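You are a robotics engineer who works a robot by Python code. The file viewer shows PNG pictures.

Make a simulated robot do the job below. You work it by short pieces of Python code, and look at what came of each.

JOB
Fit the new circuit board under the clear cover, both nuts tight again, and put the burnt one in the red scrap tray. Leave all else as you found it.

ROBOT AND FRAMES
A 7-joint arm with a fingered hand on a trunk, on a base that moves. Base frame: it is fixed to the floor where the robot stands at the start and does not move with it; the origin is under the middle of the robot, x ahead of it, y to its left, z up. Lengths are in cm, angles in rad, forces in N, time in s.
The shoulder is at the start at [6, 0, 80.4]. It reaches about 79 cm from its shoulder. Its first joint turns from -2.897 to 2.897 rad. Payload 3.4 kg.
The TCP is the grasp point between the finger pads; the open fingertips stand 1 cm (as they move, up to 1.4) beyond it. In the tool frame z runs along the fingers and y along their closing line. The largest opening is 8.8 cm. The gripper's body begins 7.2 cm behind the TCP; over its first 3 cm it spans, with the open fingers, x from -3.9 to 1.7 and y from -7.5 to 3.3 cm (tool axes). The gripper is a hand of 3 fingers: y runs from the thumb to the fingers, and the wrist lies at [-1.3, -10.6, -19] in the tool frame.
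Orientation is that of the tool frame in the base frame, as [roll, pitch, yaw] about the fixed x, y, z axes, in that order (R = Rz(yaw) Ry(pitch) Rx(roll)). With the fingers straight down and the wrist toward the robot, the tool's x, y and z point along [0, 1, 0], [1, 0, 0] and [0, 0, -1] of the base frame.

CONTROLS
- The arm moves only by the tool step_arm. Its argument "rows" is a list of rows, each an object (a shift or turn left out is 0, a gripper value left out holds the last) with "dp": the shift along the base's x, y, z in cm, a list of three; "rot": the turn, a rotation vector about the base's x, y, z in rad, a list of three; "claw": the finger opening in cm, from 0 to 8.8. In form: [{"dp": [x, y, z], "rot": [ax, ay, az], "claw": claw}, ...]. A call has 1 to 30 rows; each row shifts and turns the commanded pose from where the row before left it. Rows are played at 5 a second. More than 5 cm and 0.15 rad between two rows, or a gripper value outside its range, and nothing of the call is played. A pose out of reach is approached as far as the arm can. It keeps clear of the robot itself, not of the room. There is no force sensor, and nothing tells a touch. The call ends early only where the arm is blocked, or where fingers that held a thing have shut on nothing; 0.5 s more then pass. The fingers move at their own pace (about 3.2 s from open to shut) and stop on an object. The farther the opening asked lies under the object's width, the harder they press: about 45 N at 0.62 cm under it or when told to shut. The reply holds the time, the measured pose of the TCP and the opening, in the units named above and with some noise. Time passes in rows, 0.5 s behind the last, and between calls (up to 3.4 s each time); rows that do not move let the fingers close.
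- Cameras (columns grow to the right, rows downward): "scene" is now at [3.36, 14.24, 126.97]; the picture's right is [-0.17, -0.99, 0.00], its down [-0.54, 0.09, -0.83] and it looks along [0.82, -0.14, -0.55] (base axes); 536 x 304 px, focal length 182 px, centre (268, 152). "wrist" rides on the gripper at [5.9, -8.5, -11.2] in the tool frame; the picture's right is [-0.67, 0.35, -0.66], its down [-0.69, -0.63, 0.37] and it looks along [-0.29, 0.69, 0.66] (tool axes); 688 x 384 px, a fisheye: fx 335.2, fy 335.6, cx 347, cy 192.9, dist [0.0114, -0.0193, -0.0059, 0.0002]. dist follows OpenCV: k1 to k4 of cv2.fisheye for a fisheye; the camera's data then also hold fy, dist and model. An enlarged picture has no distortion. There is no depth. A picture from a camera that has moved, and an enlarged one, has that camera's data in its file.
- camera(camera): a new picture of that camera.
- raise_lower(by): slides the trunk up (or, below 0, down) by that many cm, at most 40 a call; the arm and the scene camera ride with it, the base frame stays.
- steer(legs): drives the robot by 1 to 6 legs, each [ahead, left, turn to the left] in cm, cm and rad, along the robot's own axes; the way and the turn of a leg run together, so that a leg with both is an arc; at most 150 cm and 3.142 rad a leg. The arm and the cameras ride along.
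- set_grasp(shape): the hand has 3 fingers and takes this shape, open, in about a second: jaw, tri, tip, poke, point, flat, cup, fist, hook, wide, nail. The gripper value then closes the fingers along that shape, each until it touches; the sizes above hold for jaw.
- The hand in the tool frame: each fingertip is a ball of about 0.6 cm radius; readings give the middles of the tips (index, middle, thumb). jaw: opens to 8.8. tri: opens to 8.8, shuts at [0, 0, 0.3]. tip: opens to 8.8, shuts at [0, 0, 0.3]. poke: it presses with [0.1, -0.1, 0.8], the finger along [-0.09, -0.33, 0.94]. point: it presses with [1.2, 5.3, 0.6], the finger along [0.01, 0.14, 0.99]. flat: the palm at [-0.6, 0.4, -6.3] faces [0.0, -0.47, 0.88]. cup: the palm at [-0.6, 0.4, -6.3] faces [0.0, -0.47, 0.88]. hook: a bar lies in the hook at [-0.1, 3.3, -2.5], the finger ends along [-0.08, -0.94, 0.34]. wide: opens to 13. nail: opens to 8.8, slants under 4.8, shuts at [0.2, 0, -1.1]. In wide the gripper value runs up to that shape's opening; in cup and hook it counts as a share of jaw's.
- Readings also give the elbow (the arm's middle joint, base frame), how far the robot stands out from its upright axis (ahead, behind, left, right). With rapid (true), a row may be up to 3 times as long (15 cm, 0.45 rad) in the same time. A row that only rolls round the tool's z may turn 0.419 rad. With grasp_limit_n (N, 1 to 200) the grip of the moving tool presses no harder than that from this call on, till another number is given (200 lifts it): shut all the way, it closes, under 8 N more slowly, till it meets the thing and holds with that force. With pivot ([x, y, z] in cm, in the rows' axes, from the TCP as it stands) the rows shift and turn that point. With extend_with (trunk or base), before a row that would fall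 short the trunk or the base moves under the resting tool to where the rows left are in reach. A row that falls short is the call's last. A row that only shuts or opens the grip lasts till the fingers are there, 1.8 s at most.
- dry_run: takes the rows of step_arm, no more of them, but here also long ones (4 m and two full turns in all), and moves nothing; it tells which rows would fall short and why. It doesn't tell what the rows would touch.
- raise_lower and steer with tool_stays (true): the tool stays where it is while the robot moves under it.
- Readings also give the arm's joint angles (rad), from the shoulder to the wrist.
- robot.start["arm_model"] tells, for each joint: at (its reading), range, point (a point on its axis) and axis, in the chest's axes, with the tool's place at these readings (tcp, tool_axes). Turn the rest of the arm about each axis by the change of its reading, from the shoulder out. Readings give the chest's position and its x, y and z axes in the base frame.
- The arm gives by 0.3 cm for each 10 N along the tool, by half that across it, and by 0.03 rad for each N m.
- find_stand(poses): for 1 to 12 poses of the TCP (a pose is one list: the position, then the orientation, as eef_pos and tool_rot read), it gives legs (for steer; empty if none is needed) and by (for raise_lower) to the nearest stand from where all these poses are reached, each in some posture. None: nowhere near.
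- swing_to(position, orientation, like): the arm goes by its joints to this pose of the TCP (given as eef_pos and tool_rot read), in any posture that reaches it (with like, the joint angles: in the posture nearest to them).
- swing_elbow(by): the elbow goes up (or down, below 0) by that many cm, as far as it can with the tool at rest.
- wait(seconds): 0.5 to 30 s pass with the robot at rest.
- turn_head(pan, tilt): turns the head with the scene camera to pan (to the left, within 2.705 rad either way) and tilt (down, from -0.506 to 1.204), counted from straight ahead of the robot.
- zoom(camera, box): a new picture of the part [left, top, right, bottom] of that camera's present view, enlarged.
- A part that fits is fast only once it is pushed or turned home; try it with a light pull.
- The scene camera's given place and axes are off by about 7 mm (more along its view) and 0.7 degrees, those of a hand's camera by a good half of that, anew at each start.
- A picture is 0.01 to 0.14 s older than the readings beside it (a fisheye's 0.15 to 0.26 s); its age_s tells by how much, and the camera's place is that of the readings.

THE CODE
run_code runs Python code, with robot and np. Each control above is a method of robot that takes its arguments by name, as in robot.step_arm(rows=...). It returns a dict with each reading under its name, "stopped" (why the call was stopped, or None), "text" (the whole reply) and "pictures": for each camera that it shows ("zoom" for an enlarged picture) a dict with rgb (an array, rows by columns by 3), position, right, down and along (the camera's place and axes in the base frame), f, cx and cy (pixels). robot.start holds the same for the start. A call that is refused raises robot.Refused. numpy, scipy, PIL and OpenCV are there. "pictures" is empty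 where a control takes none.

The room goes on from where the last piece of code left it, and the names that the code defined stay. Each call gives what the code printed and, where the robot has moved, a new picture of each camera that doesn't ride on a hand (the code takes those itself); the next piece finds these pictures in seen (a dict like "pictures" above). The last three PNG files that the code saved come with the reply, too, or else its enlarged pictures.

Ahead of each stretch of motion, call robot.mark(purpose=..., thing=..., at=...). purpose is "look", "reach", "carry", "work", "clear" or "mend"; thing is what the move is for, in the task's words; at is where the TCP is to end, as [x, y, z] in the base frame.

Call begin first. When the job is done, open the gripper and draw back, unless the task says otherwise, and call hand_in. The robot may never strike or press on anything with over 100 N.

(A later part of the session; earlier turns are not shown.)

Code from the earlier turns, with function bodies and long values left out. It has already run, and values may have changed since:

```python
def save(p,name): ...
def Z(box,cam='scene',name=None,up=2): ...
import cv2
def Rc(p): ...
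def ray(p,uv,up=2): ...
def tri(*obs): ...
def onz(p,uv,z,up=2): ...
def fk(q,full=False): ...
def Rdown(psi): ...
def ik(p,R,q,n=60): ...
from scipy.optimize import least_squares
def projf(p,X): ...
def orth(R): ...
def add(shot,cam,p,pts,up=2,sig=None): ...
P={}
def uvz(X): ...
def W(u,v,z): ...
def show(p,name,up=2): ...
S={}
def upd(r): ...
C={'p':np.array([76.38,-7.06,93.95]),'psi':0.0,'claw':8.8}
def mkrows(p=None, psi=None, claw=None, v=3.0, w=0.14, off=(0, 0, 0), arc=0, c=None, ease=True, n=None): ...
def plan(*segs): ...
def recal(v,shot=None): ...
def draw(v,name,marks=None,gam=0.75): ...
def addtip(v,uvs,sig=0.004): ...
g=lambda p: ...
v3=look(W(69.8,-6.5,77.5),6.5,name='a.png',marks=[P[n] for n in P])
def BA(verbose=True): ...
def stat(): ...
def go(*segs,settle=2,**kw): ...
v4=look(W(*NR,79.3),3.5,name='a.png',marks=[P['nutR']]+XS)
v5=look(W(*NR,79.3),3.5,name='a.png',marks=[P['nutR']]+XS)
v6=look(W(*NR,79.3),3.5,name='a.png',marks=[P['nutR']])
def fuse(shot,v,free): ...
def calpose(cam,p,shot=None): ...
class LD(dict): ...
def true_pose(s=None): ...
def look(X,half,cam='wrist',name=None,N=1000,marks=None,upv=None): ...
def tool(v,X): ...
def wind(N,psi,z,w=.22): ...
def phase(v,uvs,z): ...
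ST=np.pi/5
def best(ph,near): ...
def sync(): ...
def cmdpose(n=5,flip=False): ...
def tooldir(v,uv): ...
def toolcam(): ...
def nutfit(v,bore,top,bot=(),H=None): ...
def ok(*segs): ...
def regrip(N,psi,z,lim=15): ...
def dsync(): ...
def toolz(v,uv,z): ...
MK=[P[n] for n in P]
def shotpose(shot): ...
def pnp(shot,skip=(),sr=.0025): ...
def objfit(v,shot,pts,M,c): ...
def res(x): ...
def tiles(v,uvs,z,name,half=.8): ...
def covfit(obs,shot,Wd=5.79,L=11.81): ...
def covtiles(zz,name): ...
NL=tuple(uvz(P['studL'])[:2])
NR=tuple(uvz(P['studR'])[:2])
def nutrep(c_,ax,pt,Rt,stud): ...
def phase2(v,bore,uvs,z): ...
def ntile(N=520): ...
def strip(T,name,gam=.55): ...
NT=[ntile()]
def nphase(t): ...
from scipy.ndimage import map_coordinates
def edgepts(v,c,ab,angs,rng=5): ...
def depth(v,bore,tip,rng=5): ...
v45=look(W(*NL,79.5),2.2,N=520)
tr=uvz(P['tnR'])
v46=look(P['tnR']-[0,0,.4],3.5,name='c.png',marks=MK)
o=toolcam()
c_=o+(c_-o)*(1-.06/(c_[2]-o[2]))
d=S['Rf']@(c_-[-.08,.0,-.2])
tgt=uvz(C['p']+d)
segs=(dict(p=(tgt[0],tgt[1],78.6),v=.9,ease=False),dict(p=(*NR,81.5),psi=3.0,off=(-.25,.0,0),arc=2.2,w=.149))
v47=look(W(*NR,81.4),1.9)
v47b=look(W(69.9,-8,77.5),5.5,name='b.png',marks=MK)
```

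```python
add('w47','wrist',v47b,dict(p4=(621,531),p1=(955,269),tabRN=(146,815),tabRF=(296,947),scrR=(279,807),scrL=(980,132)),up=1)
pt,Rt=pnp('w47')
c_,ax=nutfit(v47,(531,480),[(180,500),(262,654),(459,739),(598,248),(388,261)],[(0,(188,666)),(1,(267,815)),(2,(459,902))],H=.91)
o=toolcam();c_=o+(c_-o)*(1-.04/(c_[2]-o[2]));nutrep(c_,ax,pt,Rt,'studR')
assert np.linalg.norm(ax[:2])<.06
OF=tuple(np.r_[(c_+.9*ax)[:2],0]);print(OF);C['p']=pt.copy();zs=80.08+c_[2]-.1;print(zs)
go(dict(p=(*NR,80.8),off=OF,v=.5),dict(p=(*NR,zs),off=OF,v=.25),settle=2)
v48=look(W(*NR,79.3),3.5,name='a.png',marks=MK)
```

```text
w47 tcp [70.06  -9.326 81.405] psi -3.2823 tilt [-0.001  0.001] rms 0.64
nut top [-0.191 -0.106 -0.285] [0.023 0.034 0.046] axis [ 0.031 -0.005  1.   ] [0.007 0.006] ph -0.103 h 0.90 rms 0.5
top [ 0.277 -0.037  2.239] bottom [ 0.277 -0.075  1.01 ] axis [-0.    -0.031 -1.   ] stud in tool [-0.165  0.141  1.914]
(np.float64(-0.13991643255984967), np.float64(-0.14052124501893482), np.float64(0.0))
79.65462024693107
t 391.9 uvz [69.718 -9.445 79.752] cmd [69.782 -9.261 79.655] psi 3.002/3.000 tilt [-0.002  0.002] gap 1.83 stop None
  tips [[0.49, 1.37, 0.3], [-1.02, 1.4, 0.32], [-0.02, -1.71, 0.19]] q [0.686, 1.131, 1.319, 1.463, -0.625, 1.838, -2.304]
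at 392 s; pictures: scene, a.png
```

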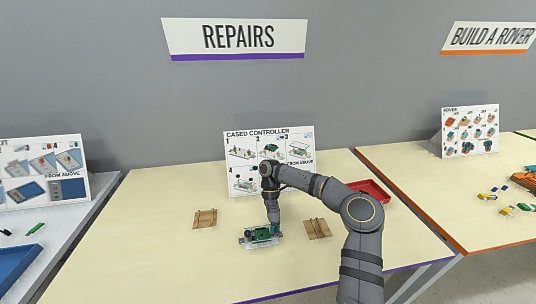

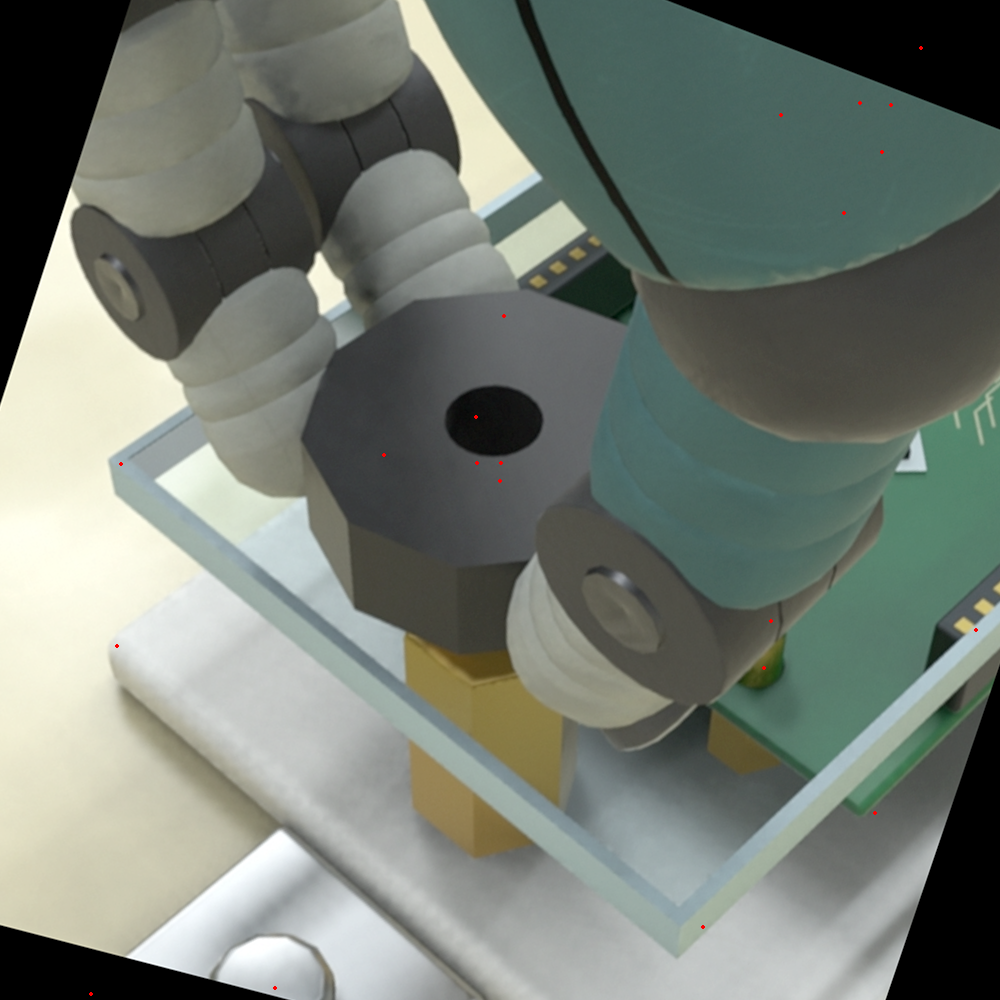

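```python
robot.mark(purpose='work',thing='the right nut',at=W(*NR,79.5).tolist())
C['p']=C['p']+W(0,-.05,0);OF=(-.19,-.1,0)
go(*ok(dict(p=(*NR,79.52),psi=-2.3,off=OF,w=.149)),settle=1)
v=look(W(*NR,79.3),3.5,name='a.png',marks=MK)
vz=look(W(*NR,79.9),0.9,N=500);draw(vz,'b.png',gam=.4)
```

```text
t 400.6 uvz [69.98  -9.396 79.67 ] cmd [70.016 -9.343 79.52 ] psi -2.296/-2.300 tilt [-0.    -0.002] gap 1.74 stop None
  tips [[0.5, 1.22, 0.32], [-0.84, 1.32, 0.38], [-0.02, -1.71, 0.19]] q [2.131, -0.787, 2.169, 1.607, 0.175, 1.534, 2.288]
at 401 s; pictures: scene, a.png, b.png
```

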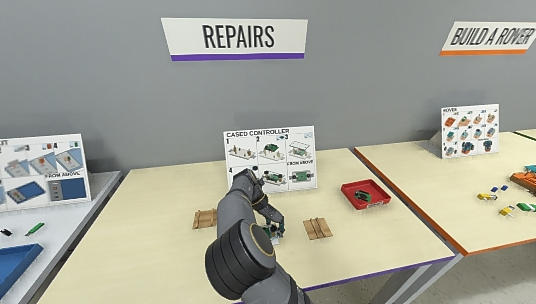

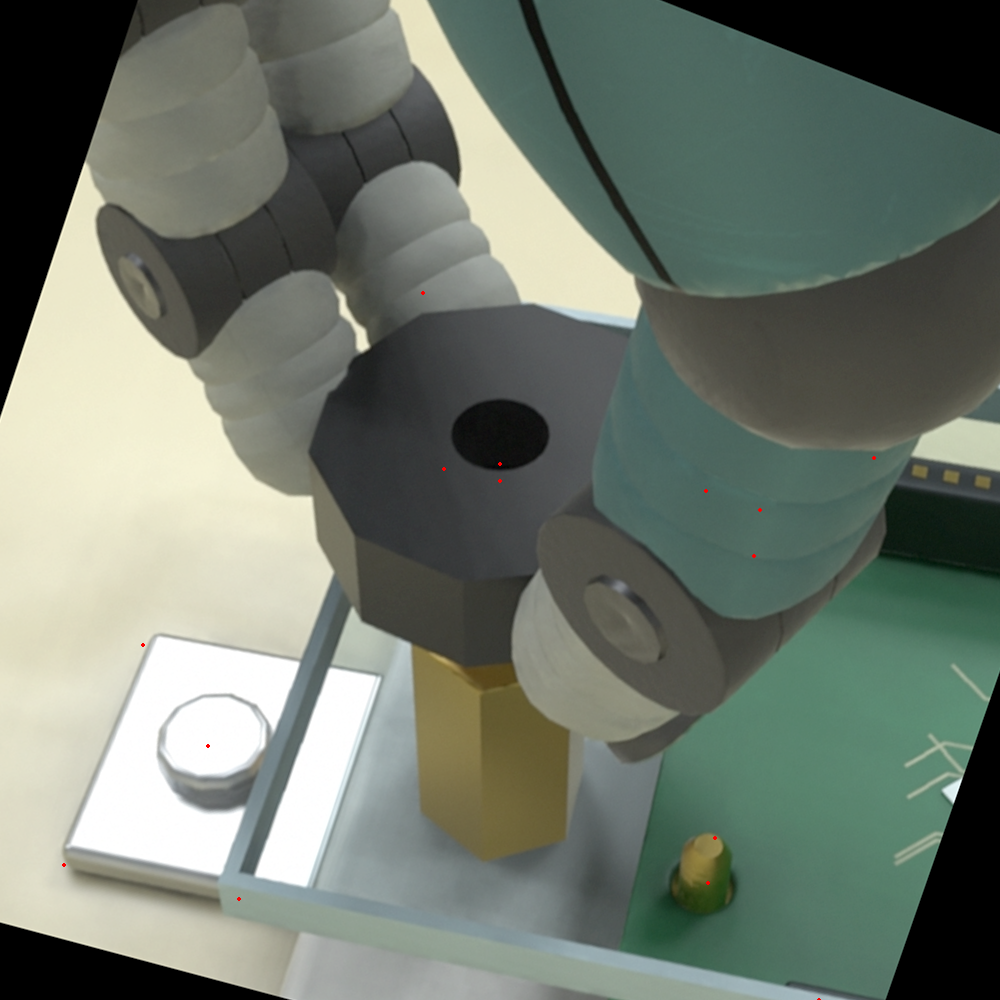

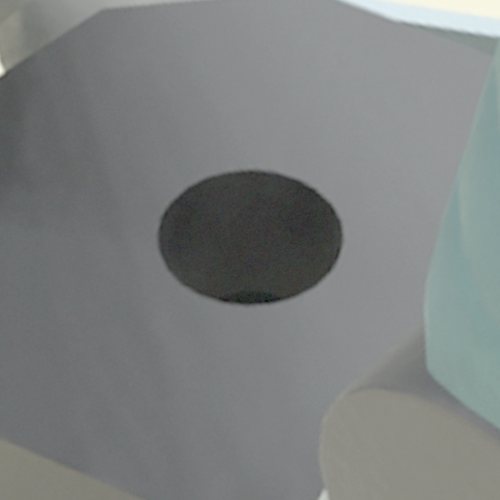

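```python
ph=phase2(v,(500,435),[(308,455),(355,539),(466,580),(533,303)],80.0);p0=best(ph,2.95);p1=p0-9*ST-.04;print(ph,p0,p1)
for z,nm in ((79.74,'a.png'),(79.66,'b.png')):
    ok(dict(psi=p0,w=.22),dict(psi=p1,w=.22))
    regrip(NR,p0,z)
    go(*ok(dict(p=(*NR,z-.07),psi=C['psi']-.08,n=1),dict(psi=p1,w=.2)),settle=0)
    v=look(W(*NR,79.3),3.5,name=nm,marks=MK)
    assert 1.6<S['finger_gap']<2.5 and S['pt'][2]<z+.3
```

```text
r [1.297 1.314 1.282 1.315] [0.016 0.023 0.019 0.008]
0.016643838991340688 3.1282915590099587 -2.566575217451669
t 407.6 uvz [69.954 -9.424 79.71 ] cmd [70.016 -9.343 79.52 ] psi 2.879/2.878 tilt [-0.003  0.006] gap 4.04 stop None
  tips [[0.5, 2.69, 0.29], [-1.0, 2.72, 0.33], [-0.06, -2.86, 0.32]] q [0.74, 1.264, 1.457, 1.461, -0.709, 1.862, -2.128]
   drift [-0.064 -0.069  0.192]
t 409.9 uvz [69.983 -9.255 79.673] cmd [69.941 -9.142 79.74 ] psi 3.125/3.128 tilt [-0.003  0.004] gap 1.92 stop None
  tips [[0.52, 1.53, 0.29], [-0.91, 1.52, 0.29], [0.01, -1.52, 0.15]] q [0.648, 1.162, 1.34, 1.44, -0.691, 1.897, -2.379]
t 417.6 uvz [69.977 -9.193 79.634] cmd [69.941 -9.142 79.67 ] psi -2.567/-2.567 tilt [ 0.004 -0.002] gap 1.87 stop None
  tips [[0.52, 1.53, 0.29], [-0.9, 1.5, 0.15], [-0.01, -1.46, 0.18]] q [2.204, -0.853, 2.149, 1.524, 0.316, 1.663, 2.443]
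t 424.8 uvz [69.87  -9.165 79.526] cmd [69.941 -9.142 79.67 ] psi 2.881/2.878 tilt [-0.003  0.003] gap 4.11 stop None
  tips [[0.42, 2.7, 0.38], [-0.91, 2.67, 0.28], [-0.04, -2.76, 0.29]] q [0.735, 1.267, 1.456, 1.466, -0.712, 1.857, -2.122]
   drift [-0.028  0.002 -0.065]
t 426.8 uvz [69.957 -9.216 79.533] cmd [69.941 -9.142 79.66 ] psi 3.128/3.128 tilt [-0.002  0.   ] gap 2.02 stop None
  tips [[0.58, 1.52, 0.33], [-0.96, 1.47, 0.3], [-0.06, -1.64, 0.21]] q [0.648, 1.171, 1.347, 1.443, -0.702, 1.899, -2.372]
t 434.5 uvz [69.943 -9.241 79.58 ] cmd [69.941 -9.142 79.59 ] psi -2.573/-2.567 tilt [ 0.001 -0.001] gap 1.82 stop None
  tips [[0.53, 1.35, 0.26], [-0.9, 1.41, 0.25], [-0.06, -1.64, 0.21]] q [2.203, -0.862, 2.14, 1.522, 0.326, 1.669, 2.438]
at 434 s; pictures: scene, a.png, b.png
```

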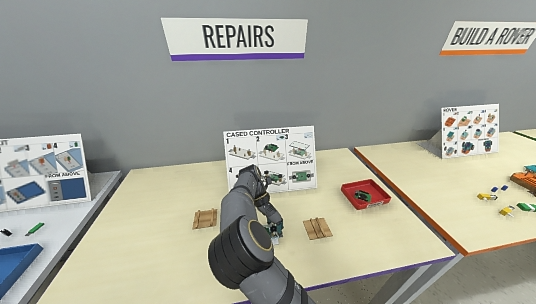

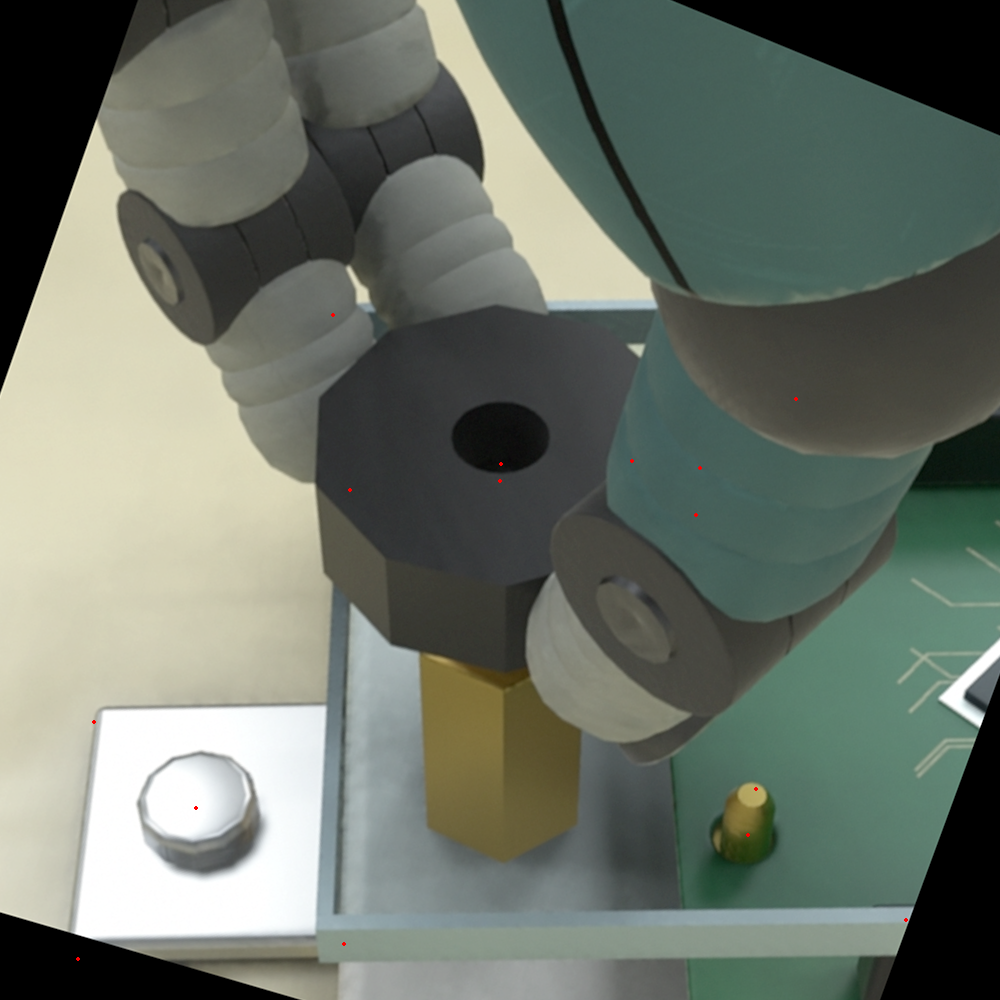

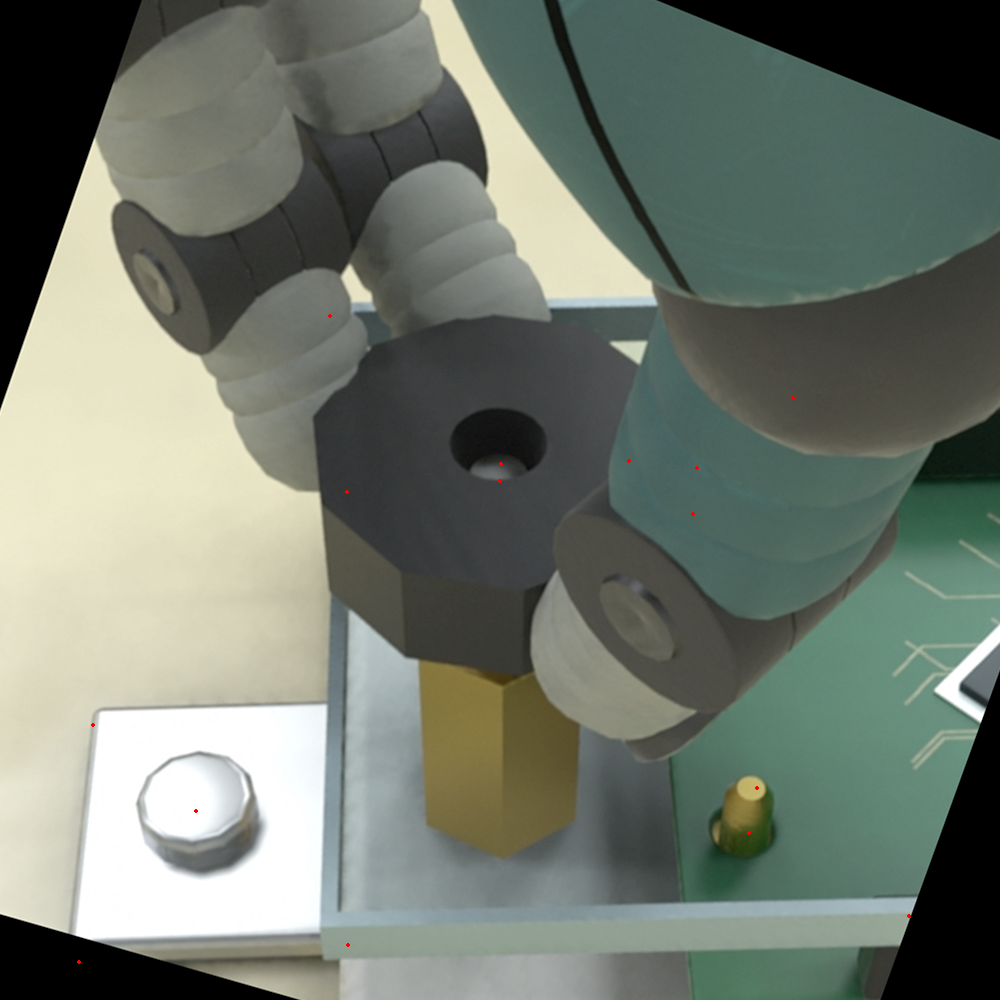

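```python
ph=phase2(v,(498,444),[(322,503),(401,571),(523,588),(598,336)],79.83);p0=best(ph,3.05);p1=p0-9*ST-.04;print(ph,p0,p1)
z=79.6
ok(dict(psi=p0,w=.22),dict(psi=p1,w=.22))
regrip(NR,p0,z)
go(*ok(dict(p=(*NR,z-.06),psi=C['psi']-.08,n=1),dict(psi=p1,w=.2)),settle=0)
assert 1.6<S['finger_gap']<2.5 and S['pt'][2]<z+.3
RT=[ntile()]
z=79.53
regrip(NR,p0,z,lim=24);RT.append(ntile())
go(*ok(dict(p=(*NR,z-.04),psi=C['psi']-.08,n=1),dict(psi=0.0,w=.18)),settle=2);RT.append(ntile())
strip(RT,'a.png')
def bores(name):
    B=[look(W(*N,79.6),.6,N=500) for N in (NL,NR)];strip(B,name,.6);return B
B1=bores('b.png')
```

```text
r [1.29  1.291 1.28  1.279] [ 0.05   0.054  0.06  -0.032]
0.034283460273991 3.1459311802926093 -2.5489355961690183
t 441.7 uvz [69.885 -9.123 79.691] cmd [69.941 -9.142 79.59 ] psi 2.896/2.896 tilt [-0.001  0.006] gap 4.22 stop None
  tips [[0.53, 2.78, 0.32], [-0.95, 2.77, 0.22], [-0.01, -2.82, 0.33]] q [0.731, 1.26, 1.454, 1.464, -0.709, 1.861, -2.136]
   drift [0.004 0.036 0.034]
t 443.9 uvz [69.954 -9.181 79.682] cmd [69.941 -9.142 79.6  ] psi 3.144/3.146 tilt [-0.002  0.005] gap 2.04 stop None
  tips [[0.47, 1.42, 0.3], [-0.87, 1.43, 0.22], [-0.09, -1.57, 0.21]] q [0.644, 1.159, 1.339, 1.443, -0.695, 1.899, -2.393]
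t 451.7 uvz [69.948 -9.248 79.535] cmd [69.941 -9.142 79.54 ] psi -2.554/-2.549 tilt [-0.001 -0.006] gap 1.95 stop None
  tips [[0.4, 1.52, 0.3], [-0.97, 1.41, 0.22], [-0.03, -1.64, 0.13]] q [2.206, -0.853, 2.157, 1.524, 0.305, 1.66, 2.438]
t 458.9 uvz [69.977 -9.234 79.625] cmd [69.941 -9.142 79.54 ] psi 2.890/2.896 tilt [-0.004  0.003] gap 4.13 stop None
  tips [[0.48, 2.66, 0.29], [-0.94, 2.69, 0.29], [0.03, -2.84, 0.28]] q [0.73, 1.267, 1.456, 1.457, -0.714, 1.866, -2.131]
   drift [ 0.015 -0.01   0.016]
t 461.3 uvz [69.924 -9.091 79.48 ] cmd [69.941 -9.142 79.53 ] psi 3.135/3.146 tilt [-0.004  0.002] gap 1.78 stop None
  tips [[0.39, 1.41, 0.36], [-0.94, 1.28, 0.22], [0.0, -1.47, 0.19]] q [0.642, 1.164, 1.337, 1.443, -0.695, 1.895, -2.382]
t 466.6 uvz [69.947 -9.146 79.54 ] cmd [69.941 -9.142 79.49 ] psi -0.002/0.000 tilt [-0.003 -0.002] gap 1.78 stop None
  tips [[0.49, 1.53, 0.35], [-0.85, 1.3, 0.27], [-0.01, -1.63, 0.21]] q [2.429, 0.072, 2.58, 2.438, -0.787, 0.176, 0.878]
at 467 s; pictures: scene, a.png, b.png
```

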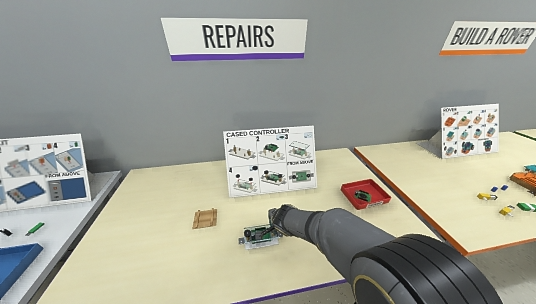

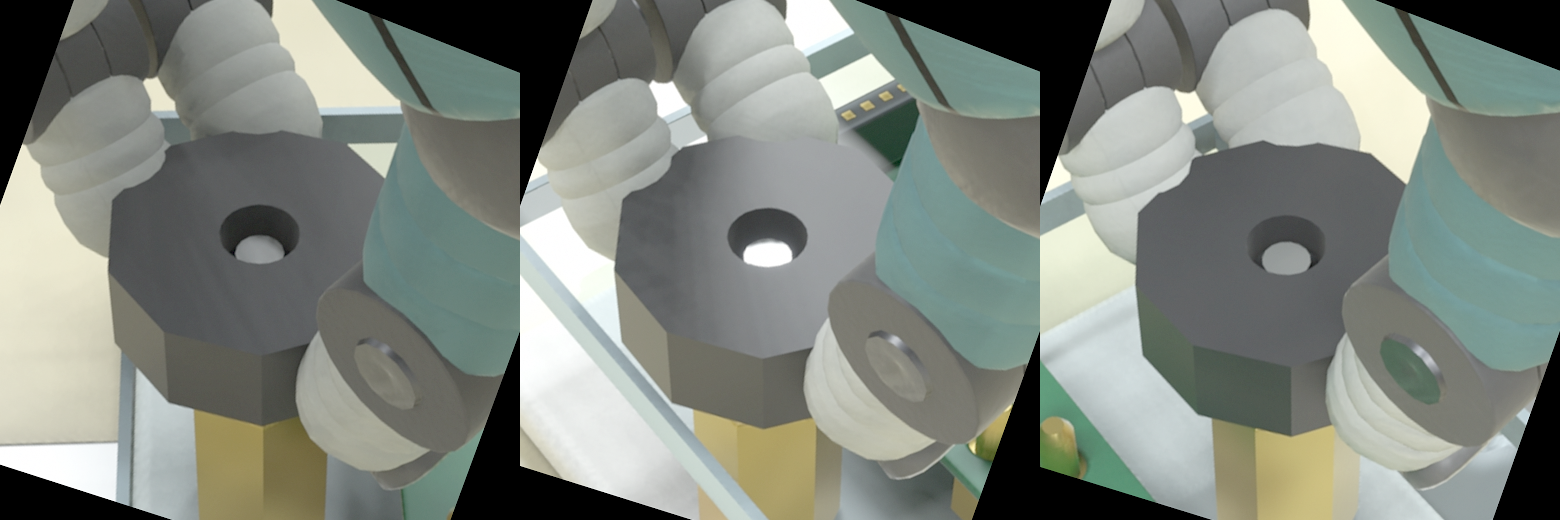

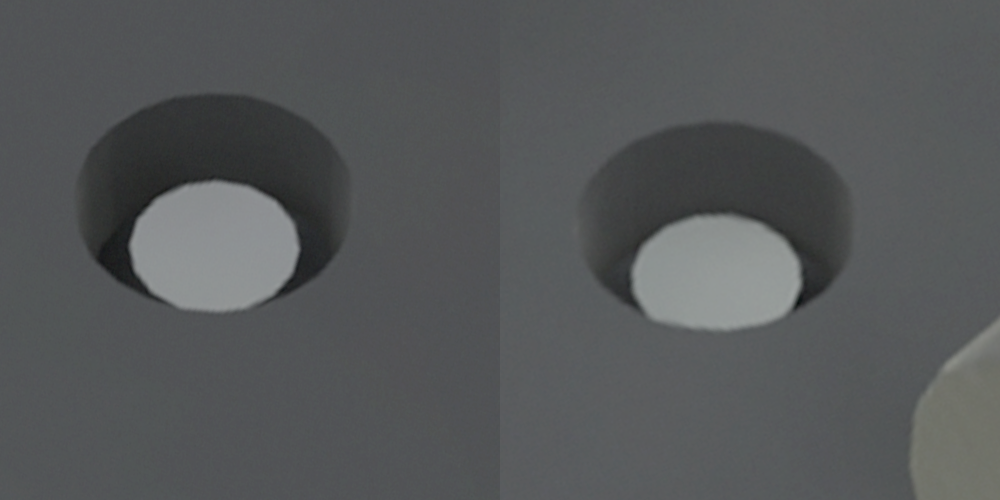

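```python
def adepth(v):
    g=cv2.GaussianBlur(cv2.cvtColor(v['rgb'],cv2.COLOR_RGB2GRAY).astype(np.float32),(0,0),2);e=abs(v['along'][2]);k=v['f']/np.linalg.norm(v['position']-onz(v,(250,250),79.6,1))
    G=np.hypot(cv2.Sobel(np.log(g+10),cv2.CV_32F,1,0),cv2.Sobel(np.log(g+10),cv2.CV_32F,0,1));G=np.sqrt(G)
    def find(r,a0,a1):
        K=np.zeros((321,321),np.float32);cv2.ellipse(K,(160,160),(int(r*k),int(r*k*e)),0,a0,a1,1,2);c=cv2.filter2D(G,-1,K,borderType=cv2.BORDER_CONSTANT);y,x=np.unravel_index(c.argmax(),c.shape);return (x,y,r*k,r*k*e)
    b,t=find(.33,150,390),find(.201,170,370);print(b[:2],t[:2],end=' ');depth(v,b,t,9)
for b in B1: adepth(b)
depth(RT[0],(259,234,40,29),(259,254,25,18),4);depth(RT[2],(246,245,40,29),(246,260,25,18),4)
print(robot.dry_run(rows=[{'rot':[0,0,-.14]}]*18)['text'][:300])
go(*ok(dict(psi=-0.7,n=5,ease=False)),settle=2);RT.append(ntile());b=look(W(*NR,79.6),.6,N=500);adepth(b)
go(*ok(dict(psi=-1.2,n=4,ease=False)),settle=2);RT.append(ntile());b=look(W(*NR,79.6),.6,N=500);adepth(b)
strip(RT[-3:],'a.png')
```

```text
(np.int64(213), np.int64(200)) (np.int64(214), np.int64(244)) r 0.334 0.200 depth 0.1787
(np.int64(216), np.int64(223)) (np.int64(216), np.int64(274)) r 0.333 0.200 depth 0.1927
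r 0.335 0.200 depth 0.2430
r 0.332 0.200 depth 0.1934
every row is in reach
fingertips at the last pose, as now bent (base frame): [[69.4, 7.7, 79.2], [68.4, 8.8, 79.2], [71.0, 10.4, 79.3]]
t 468.6 uvz [69.892 -9.166 79.411] cmd [69.941 -9.142 79.49 ] psi -0.701/-0.700 tilt [ 0.001 -0.002] gap 1.62 stop None
  tips [[0.49, 1.53, 0.35], [-0.85, 1.3, 0.27], [-0.06, -1.64, 0.29]] q [2.007, -0.084, 2.372, 2.307, -0.916, 0.653, 1.791]
(np.int64(245), np.int64(241)) (np.int64(246), np.int64(288)) r 0.332 0.199 depth 0.1816
t 470.5 uvz [69.931 -9.171 79.472] cmd [69.941 -9.142 79.49 ] psi -1.199/-1.200 tilt [ 0.001 -0.003] gap 1.68 stop None
  tips [[0.42, 1.39, 0.28], [-0.89, 1.33, 0.34], [-0.15, -1.55, 0.18]] q [1.838, -0.36, 2.187, 2.098, -0.468, 0.89, 1.887]
(np.int64(249), np.int64(223)) (np.int64(249), np.int64(268)) r 0.333 0.200 depth 0.1783
at 470 s; pictures: scene, a.png
```

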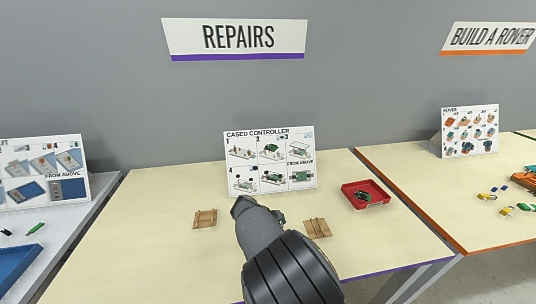

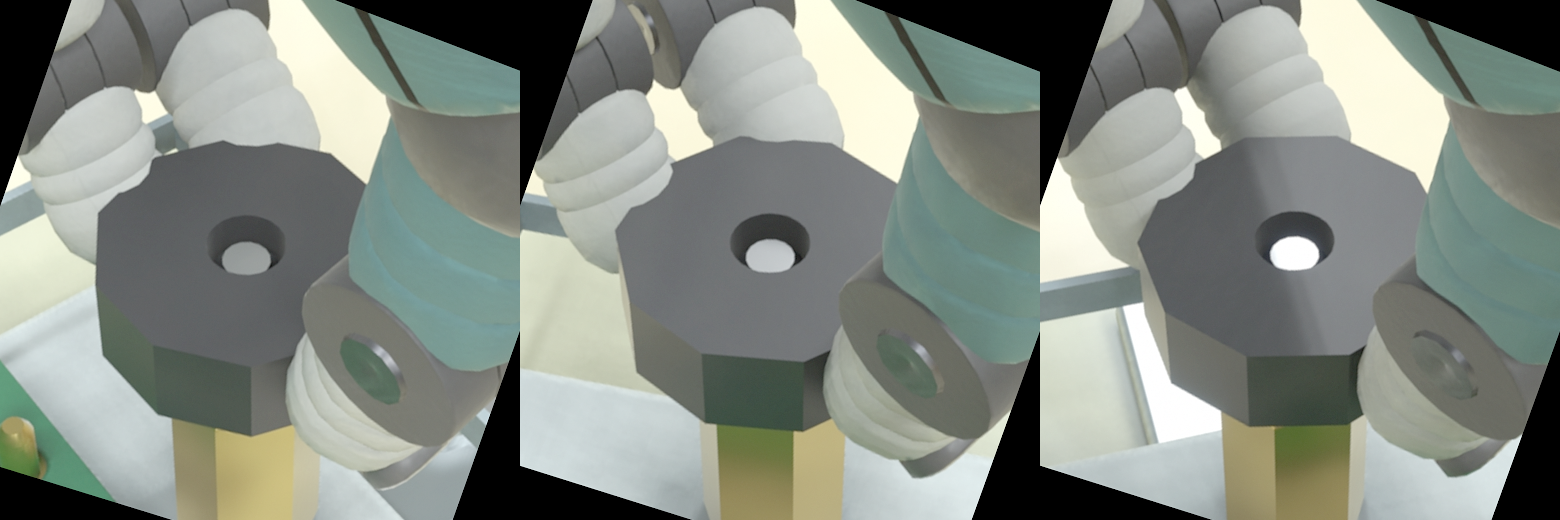

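```python
go(*ok(dict(psi=-1.55,n=3,ease=False)),settle=2);RT.append(ntile());b=look(W(*NR,79.6),.6,N=500);adepth(b)
strip(RT[-2:],'a.png')
```

```text
t 472.1 uvz [70.061 -9.124 79.454] cmd [69.941 -9.142 79.49 ] psi -1.553/-1.550 tilt [ 0.    -0.002] gap 1.59 stop None
  tips [[0.69, 1.26, 0.34], [-1.01, 1.5, 0.32], [0.1, -1.44, 0.16]] q [1.923, -0.527, 2.203, 1.923, -0.225, 1.1, 1.984]
(np.int64(269), np.int64(239)) (np.int64(270), np.int64(284)) r 0.332 0.199 depth 0.1756
at 472 s; pictures: scene, a.png
```

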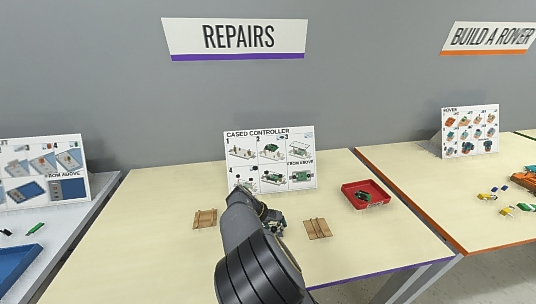

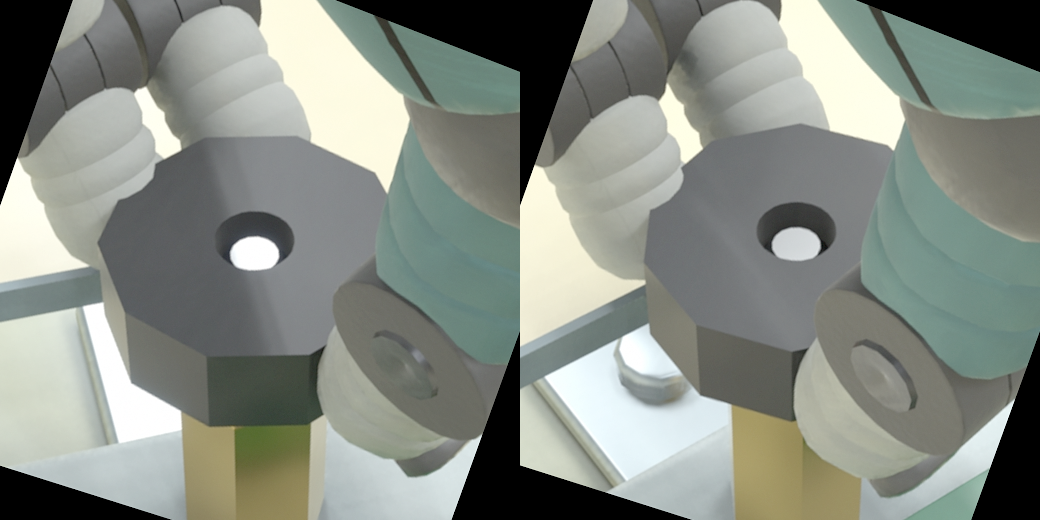

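```python
print(phase2(RT[-2],(254,241),[(208,355),(309,354)],79.676),phase2(RT[-1],(276,231),[(176,327),(274,350)],79.676))
robot.mark(purpose='clear',thing='the right nut',at=W(*NR,84).tolist())
go(*ok(dict(claw=4.6),dict(p=(*NR,84),psi=-1.3,v=1.6)),settle=3)
B2=bores('b.png')
vf=look(W(69.9,-4.4,78),8,name='a.png',marks=MK)
for b in B2: adepth(b)
```

```text
r [1.275 1.289] [-0.23  -0.229]
r [1.315 1.281] [0.307 0.313]
-0.22942679013368542 0.3096583085098462
t 475.1 uvz [69.851 -9.256 84.028] cmd [69.941 -9.142 84.   ] psi -1.308/-1.300 tilt [ 0.001 -0.   ] gap 4.59 stop None
  tips [[0.53, 2.89, 0.32], [-0.93, 2.84, 0.35], [0.06, -3.0, 0.31]] q [1.751, -0.3, 2.082, 2.005, -0.438, 1.084, 1.878]
Traceback (most recent call last):
  File "code105", line 4, in <module>
    B2=bores('b.png')
  File "code102", line 13, in bores
    B=[look(W(*N,79.6),.6,N=500) for N in (NL,NR)];strip(B,name,.6);return B
       ~~~~^^^^^^^^^^^^^^^^^^^^^
  File "code29", line 18, in look
    z=robot.zoom(camera=cam,box=box)['pictures']['zoom']
      ~~~~~~~~~~^^^^^^^^^^^^^^^^^^^^
Refused: 389 is not a number from 0 to 384
at 475 s; pictures: scene
```

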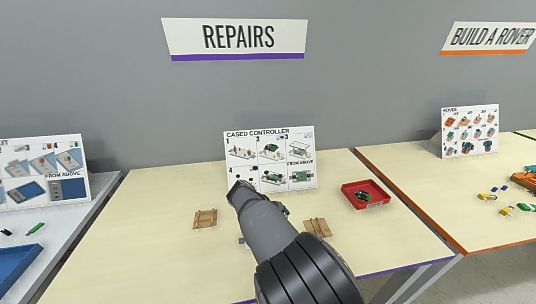

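```python
b=look(W(*NR,79.6),.6,N=500);adepth(b)
vf=look(W(69.9,-6,78),7,name='a.png',marks=MK)
for cand in [dict(p=(70,-20,95),psi=-.2,claw=8.8),dict(p=(68,-16,95),psi=0,claw=8.8),dict(p=(70,-22,95),psi=-1.0,claw=8.8),dict(p=(68,-10,96),psi=-.5,claw=8.8)]:
    rows,c=plan(cand);t_=robot.dry_run(rows=rows)['text'];print(cand,t_[:150])
    if t_.startswith('every'):
        robot.mark(purpose='clear',thing='the cased controller',at=W(*cand['p']).tolist());go(cand);break
sv=look(W(69.9,-4.4,77.5),8.5,cam='scene',name='b.png')
sv2=look(W(82,-54,77),13,cam='scene',name='c.png',N=700,marks=MK)
```

```text
(np.int64(242), np.int64(228)) (np.int64(244), np.int64(265)) r 0.332 0.201 depth 0.1906
{'p': (70, -20, 95), 'psi': -0.2, 'claw': 8.8} every row is in reach
fingertips at the last pose, as now bent (base frame): [[75.7, -0.6, 94.7], [75.7, -2.0, 94.6], [69.8, -1.4, 94.7]]
t 477.8 uvz [ 69.949 -20.043  94.978] cmd [ 70. -20.  95.] psi -0.209/-0.200 tilt [-0.001  0.004] gap 8.23 stop None
  tips [[0.5, 4.86, 0.23], [-0.85, 4.95, 0.33], [-0.01, -4.98, 0.03]] q [1.854, 0.869, 2.176, 2.138, -1.138, 1.122, 0.833]
at 478 s; pictures: scene, a.png, b.png, c.png
```

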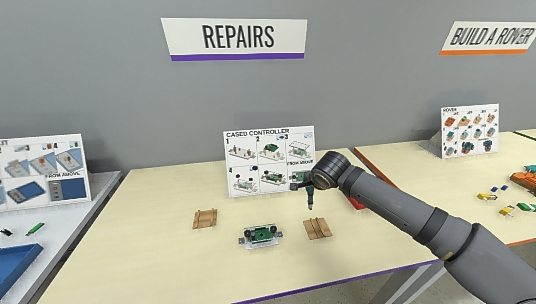

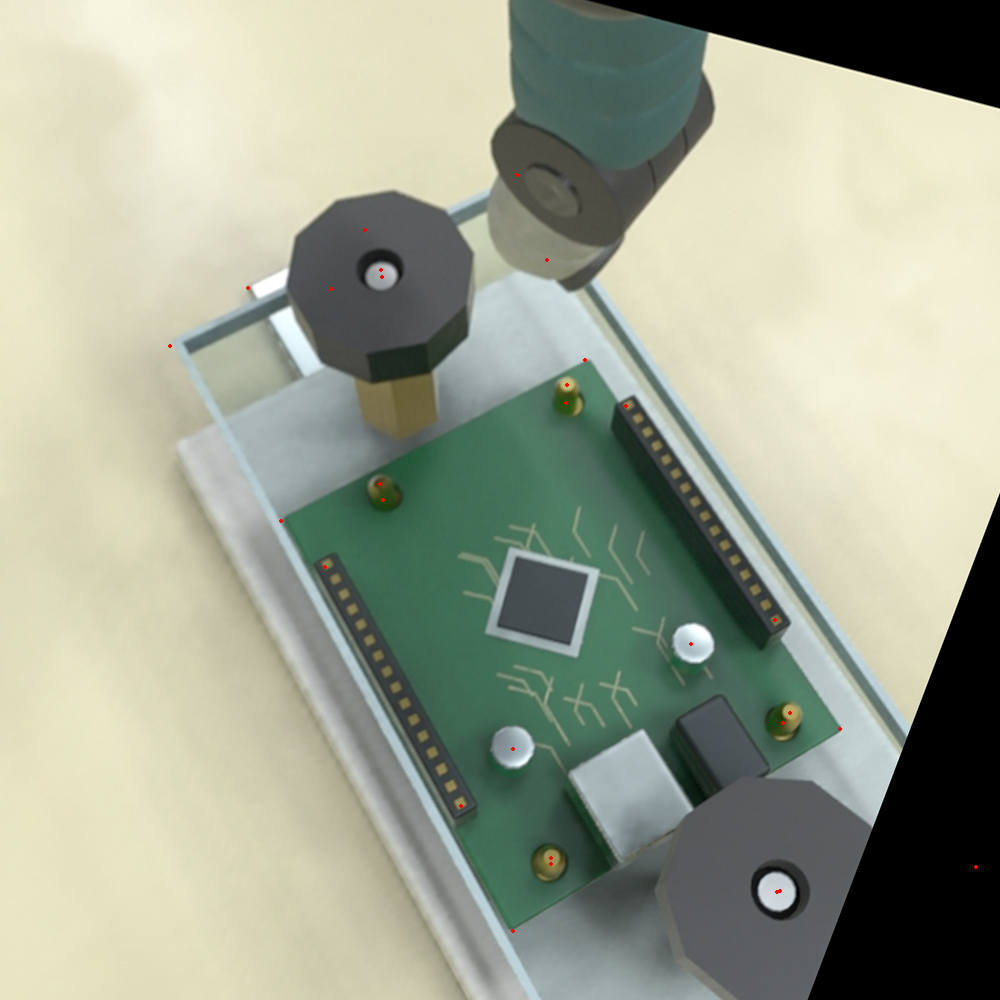

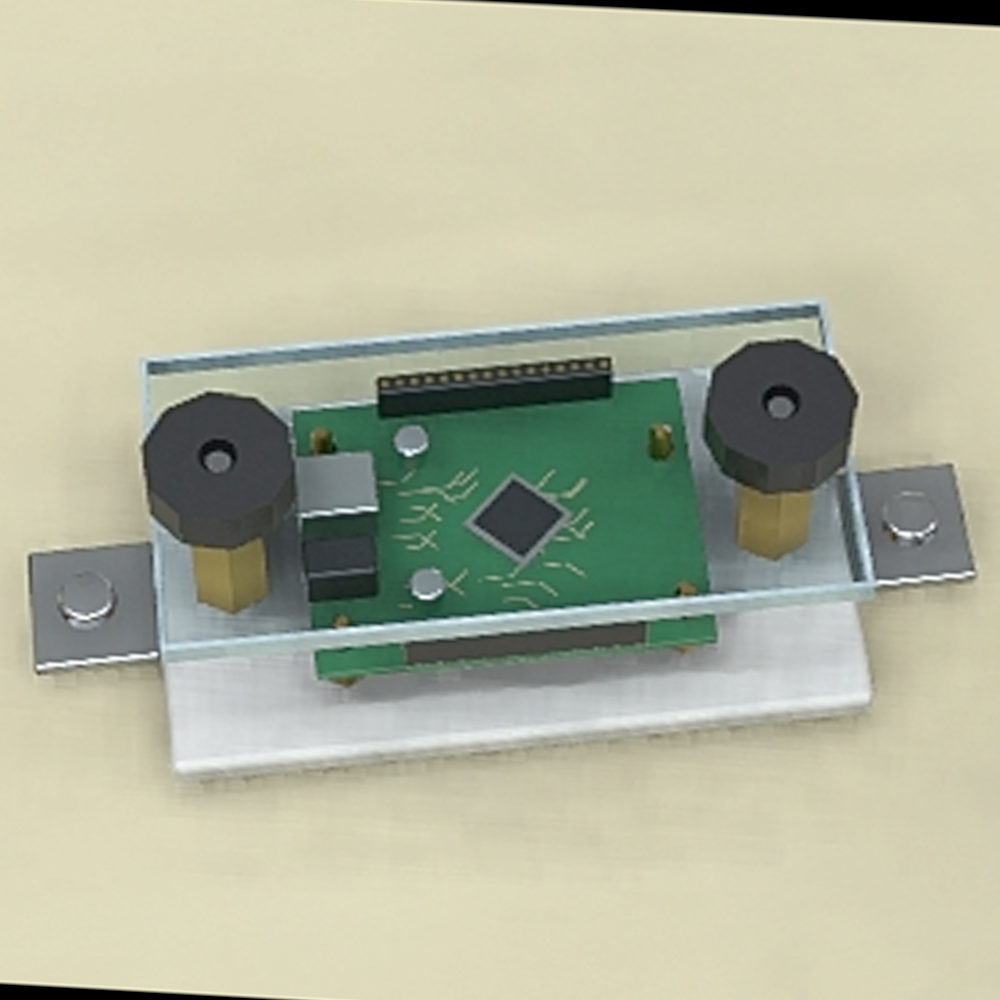

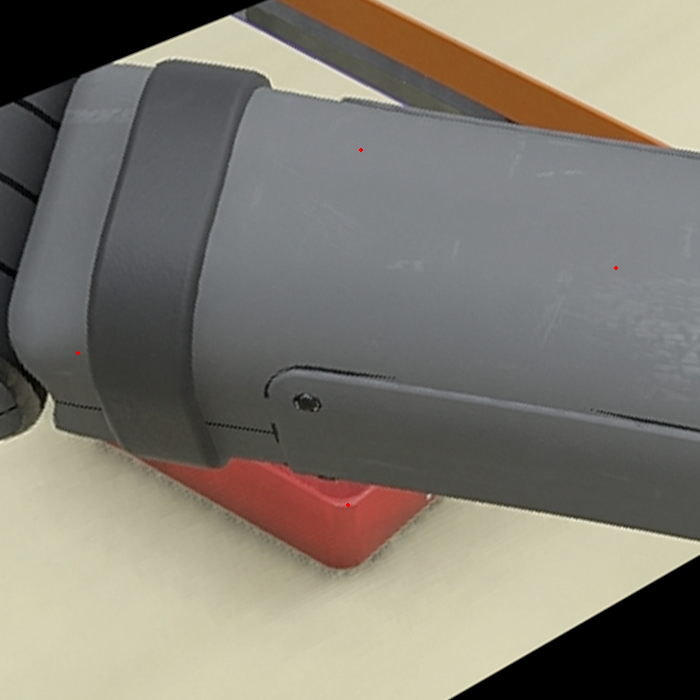

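```python
print(phase2(vf,(381,269),[(286,282),(298,233),(338,198),(395,191),(445,210),(472,253),(466,304),(427,343),(366,352)],79.676))
vt=look(W(82,-54,77),13,name='a.png',N=700,marks=MK)
vc=look(W(69.9,-4.4,78.5),8,name='b.png',marks=[P[n] for n in('nutL','nutR','p1','p2','p3','p4')])
sv=look(W(76,-5,76),32,cam='scene',name='c.png',marks=[P[n] for n in P if n.startswith(('rest','cr'))]);print(uvz(np.array(S['elbow'])))
```

```text
r [1.296 1.299 1.32  1.281 1.283 1.262 1.285 1.317 1.291] [ 0.261  0.269  0.293  0.297 -0.314  0.306  0.289  0.304  0.296]
0.2922134135975675
[ 31.362 -32.722 110.68 ]
at 478 s; pictures: a.png, b.png, c.png
```

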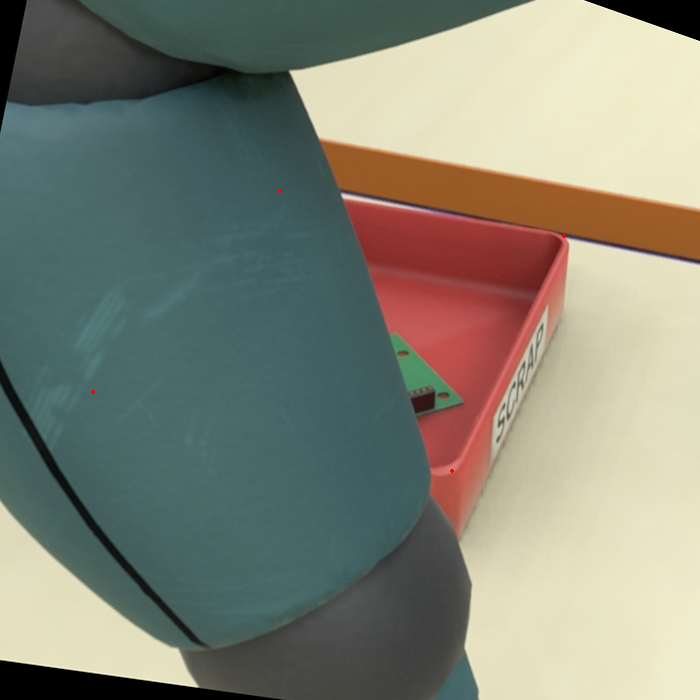

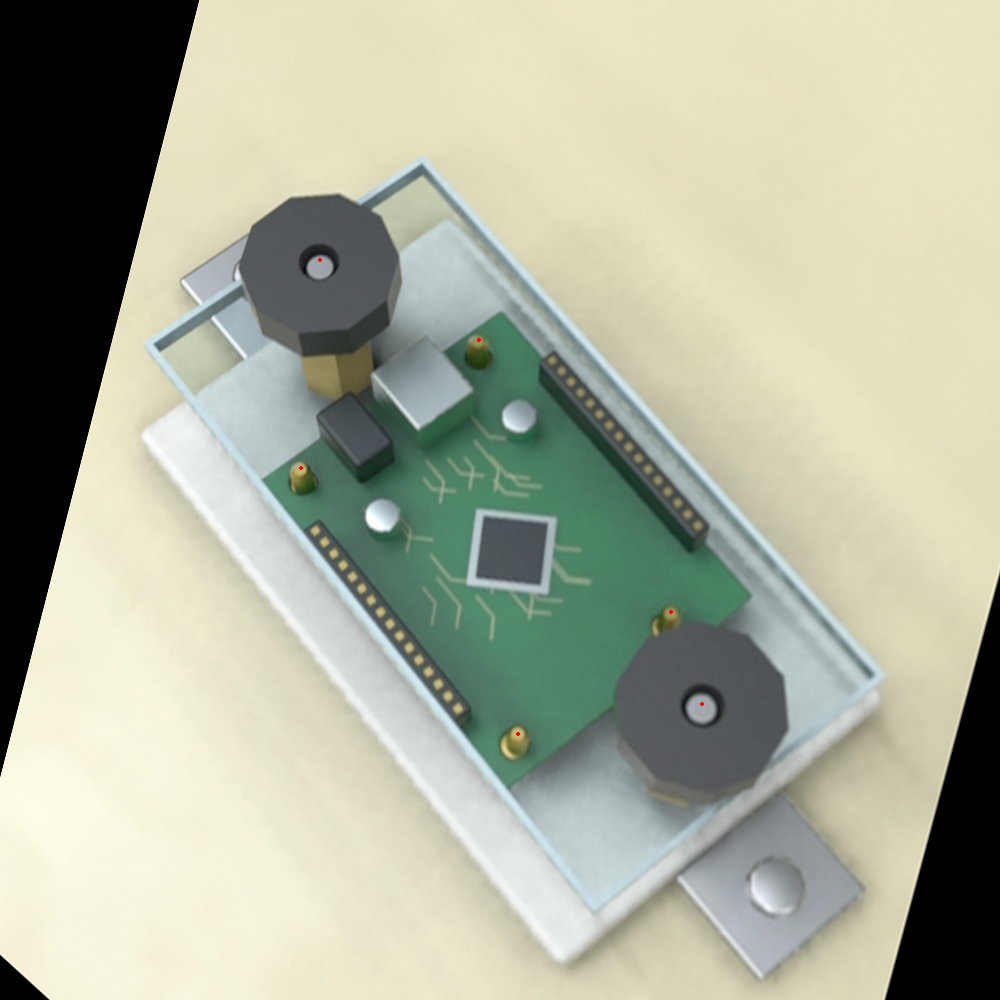

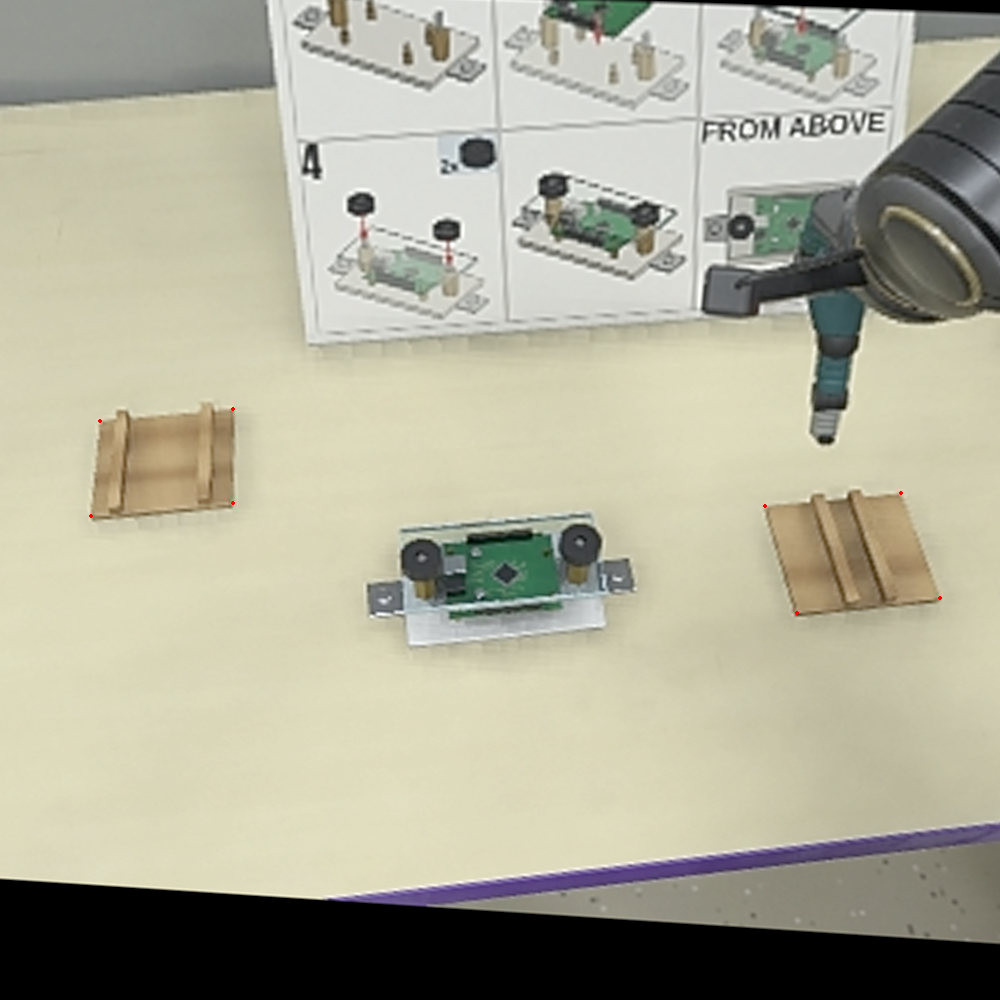

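Request:
hand_in()

```text
Handed in.
```

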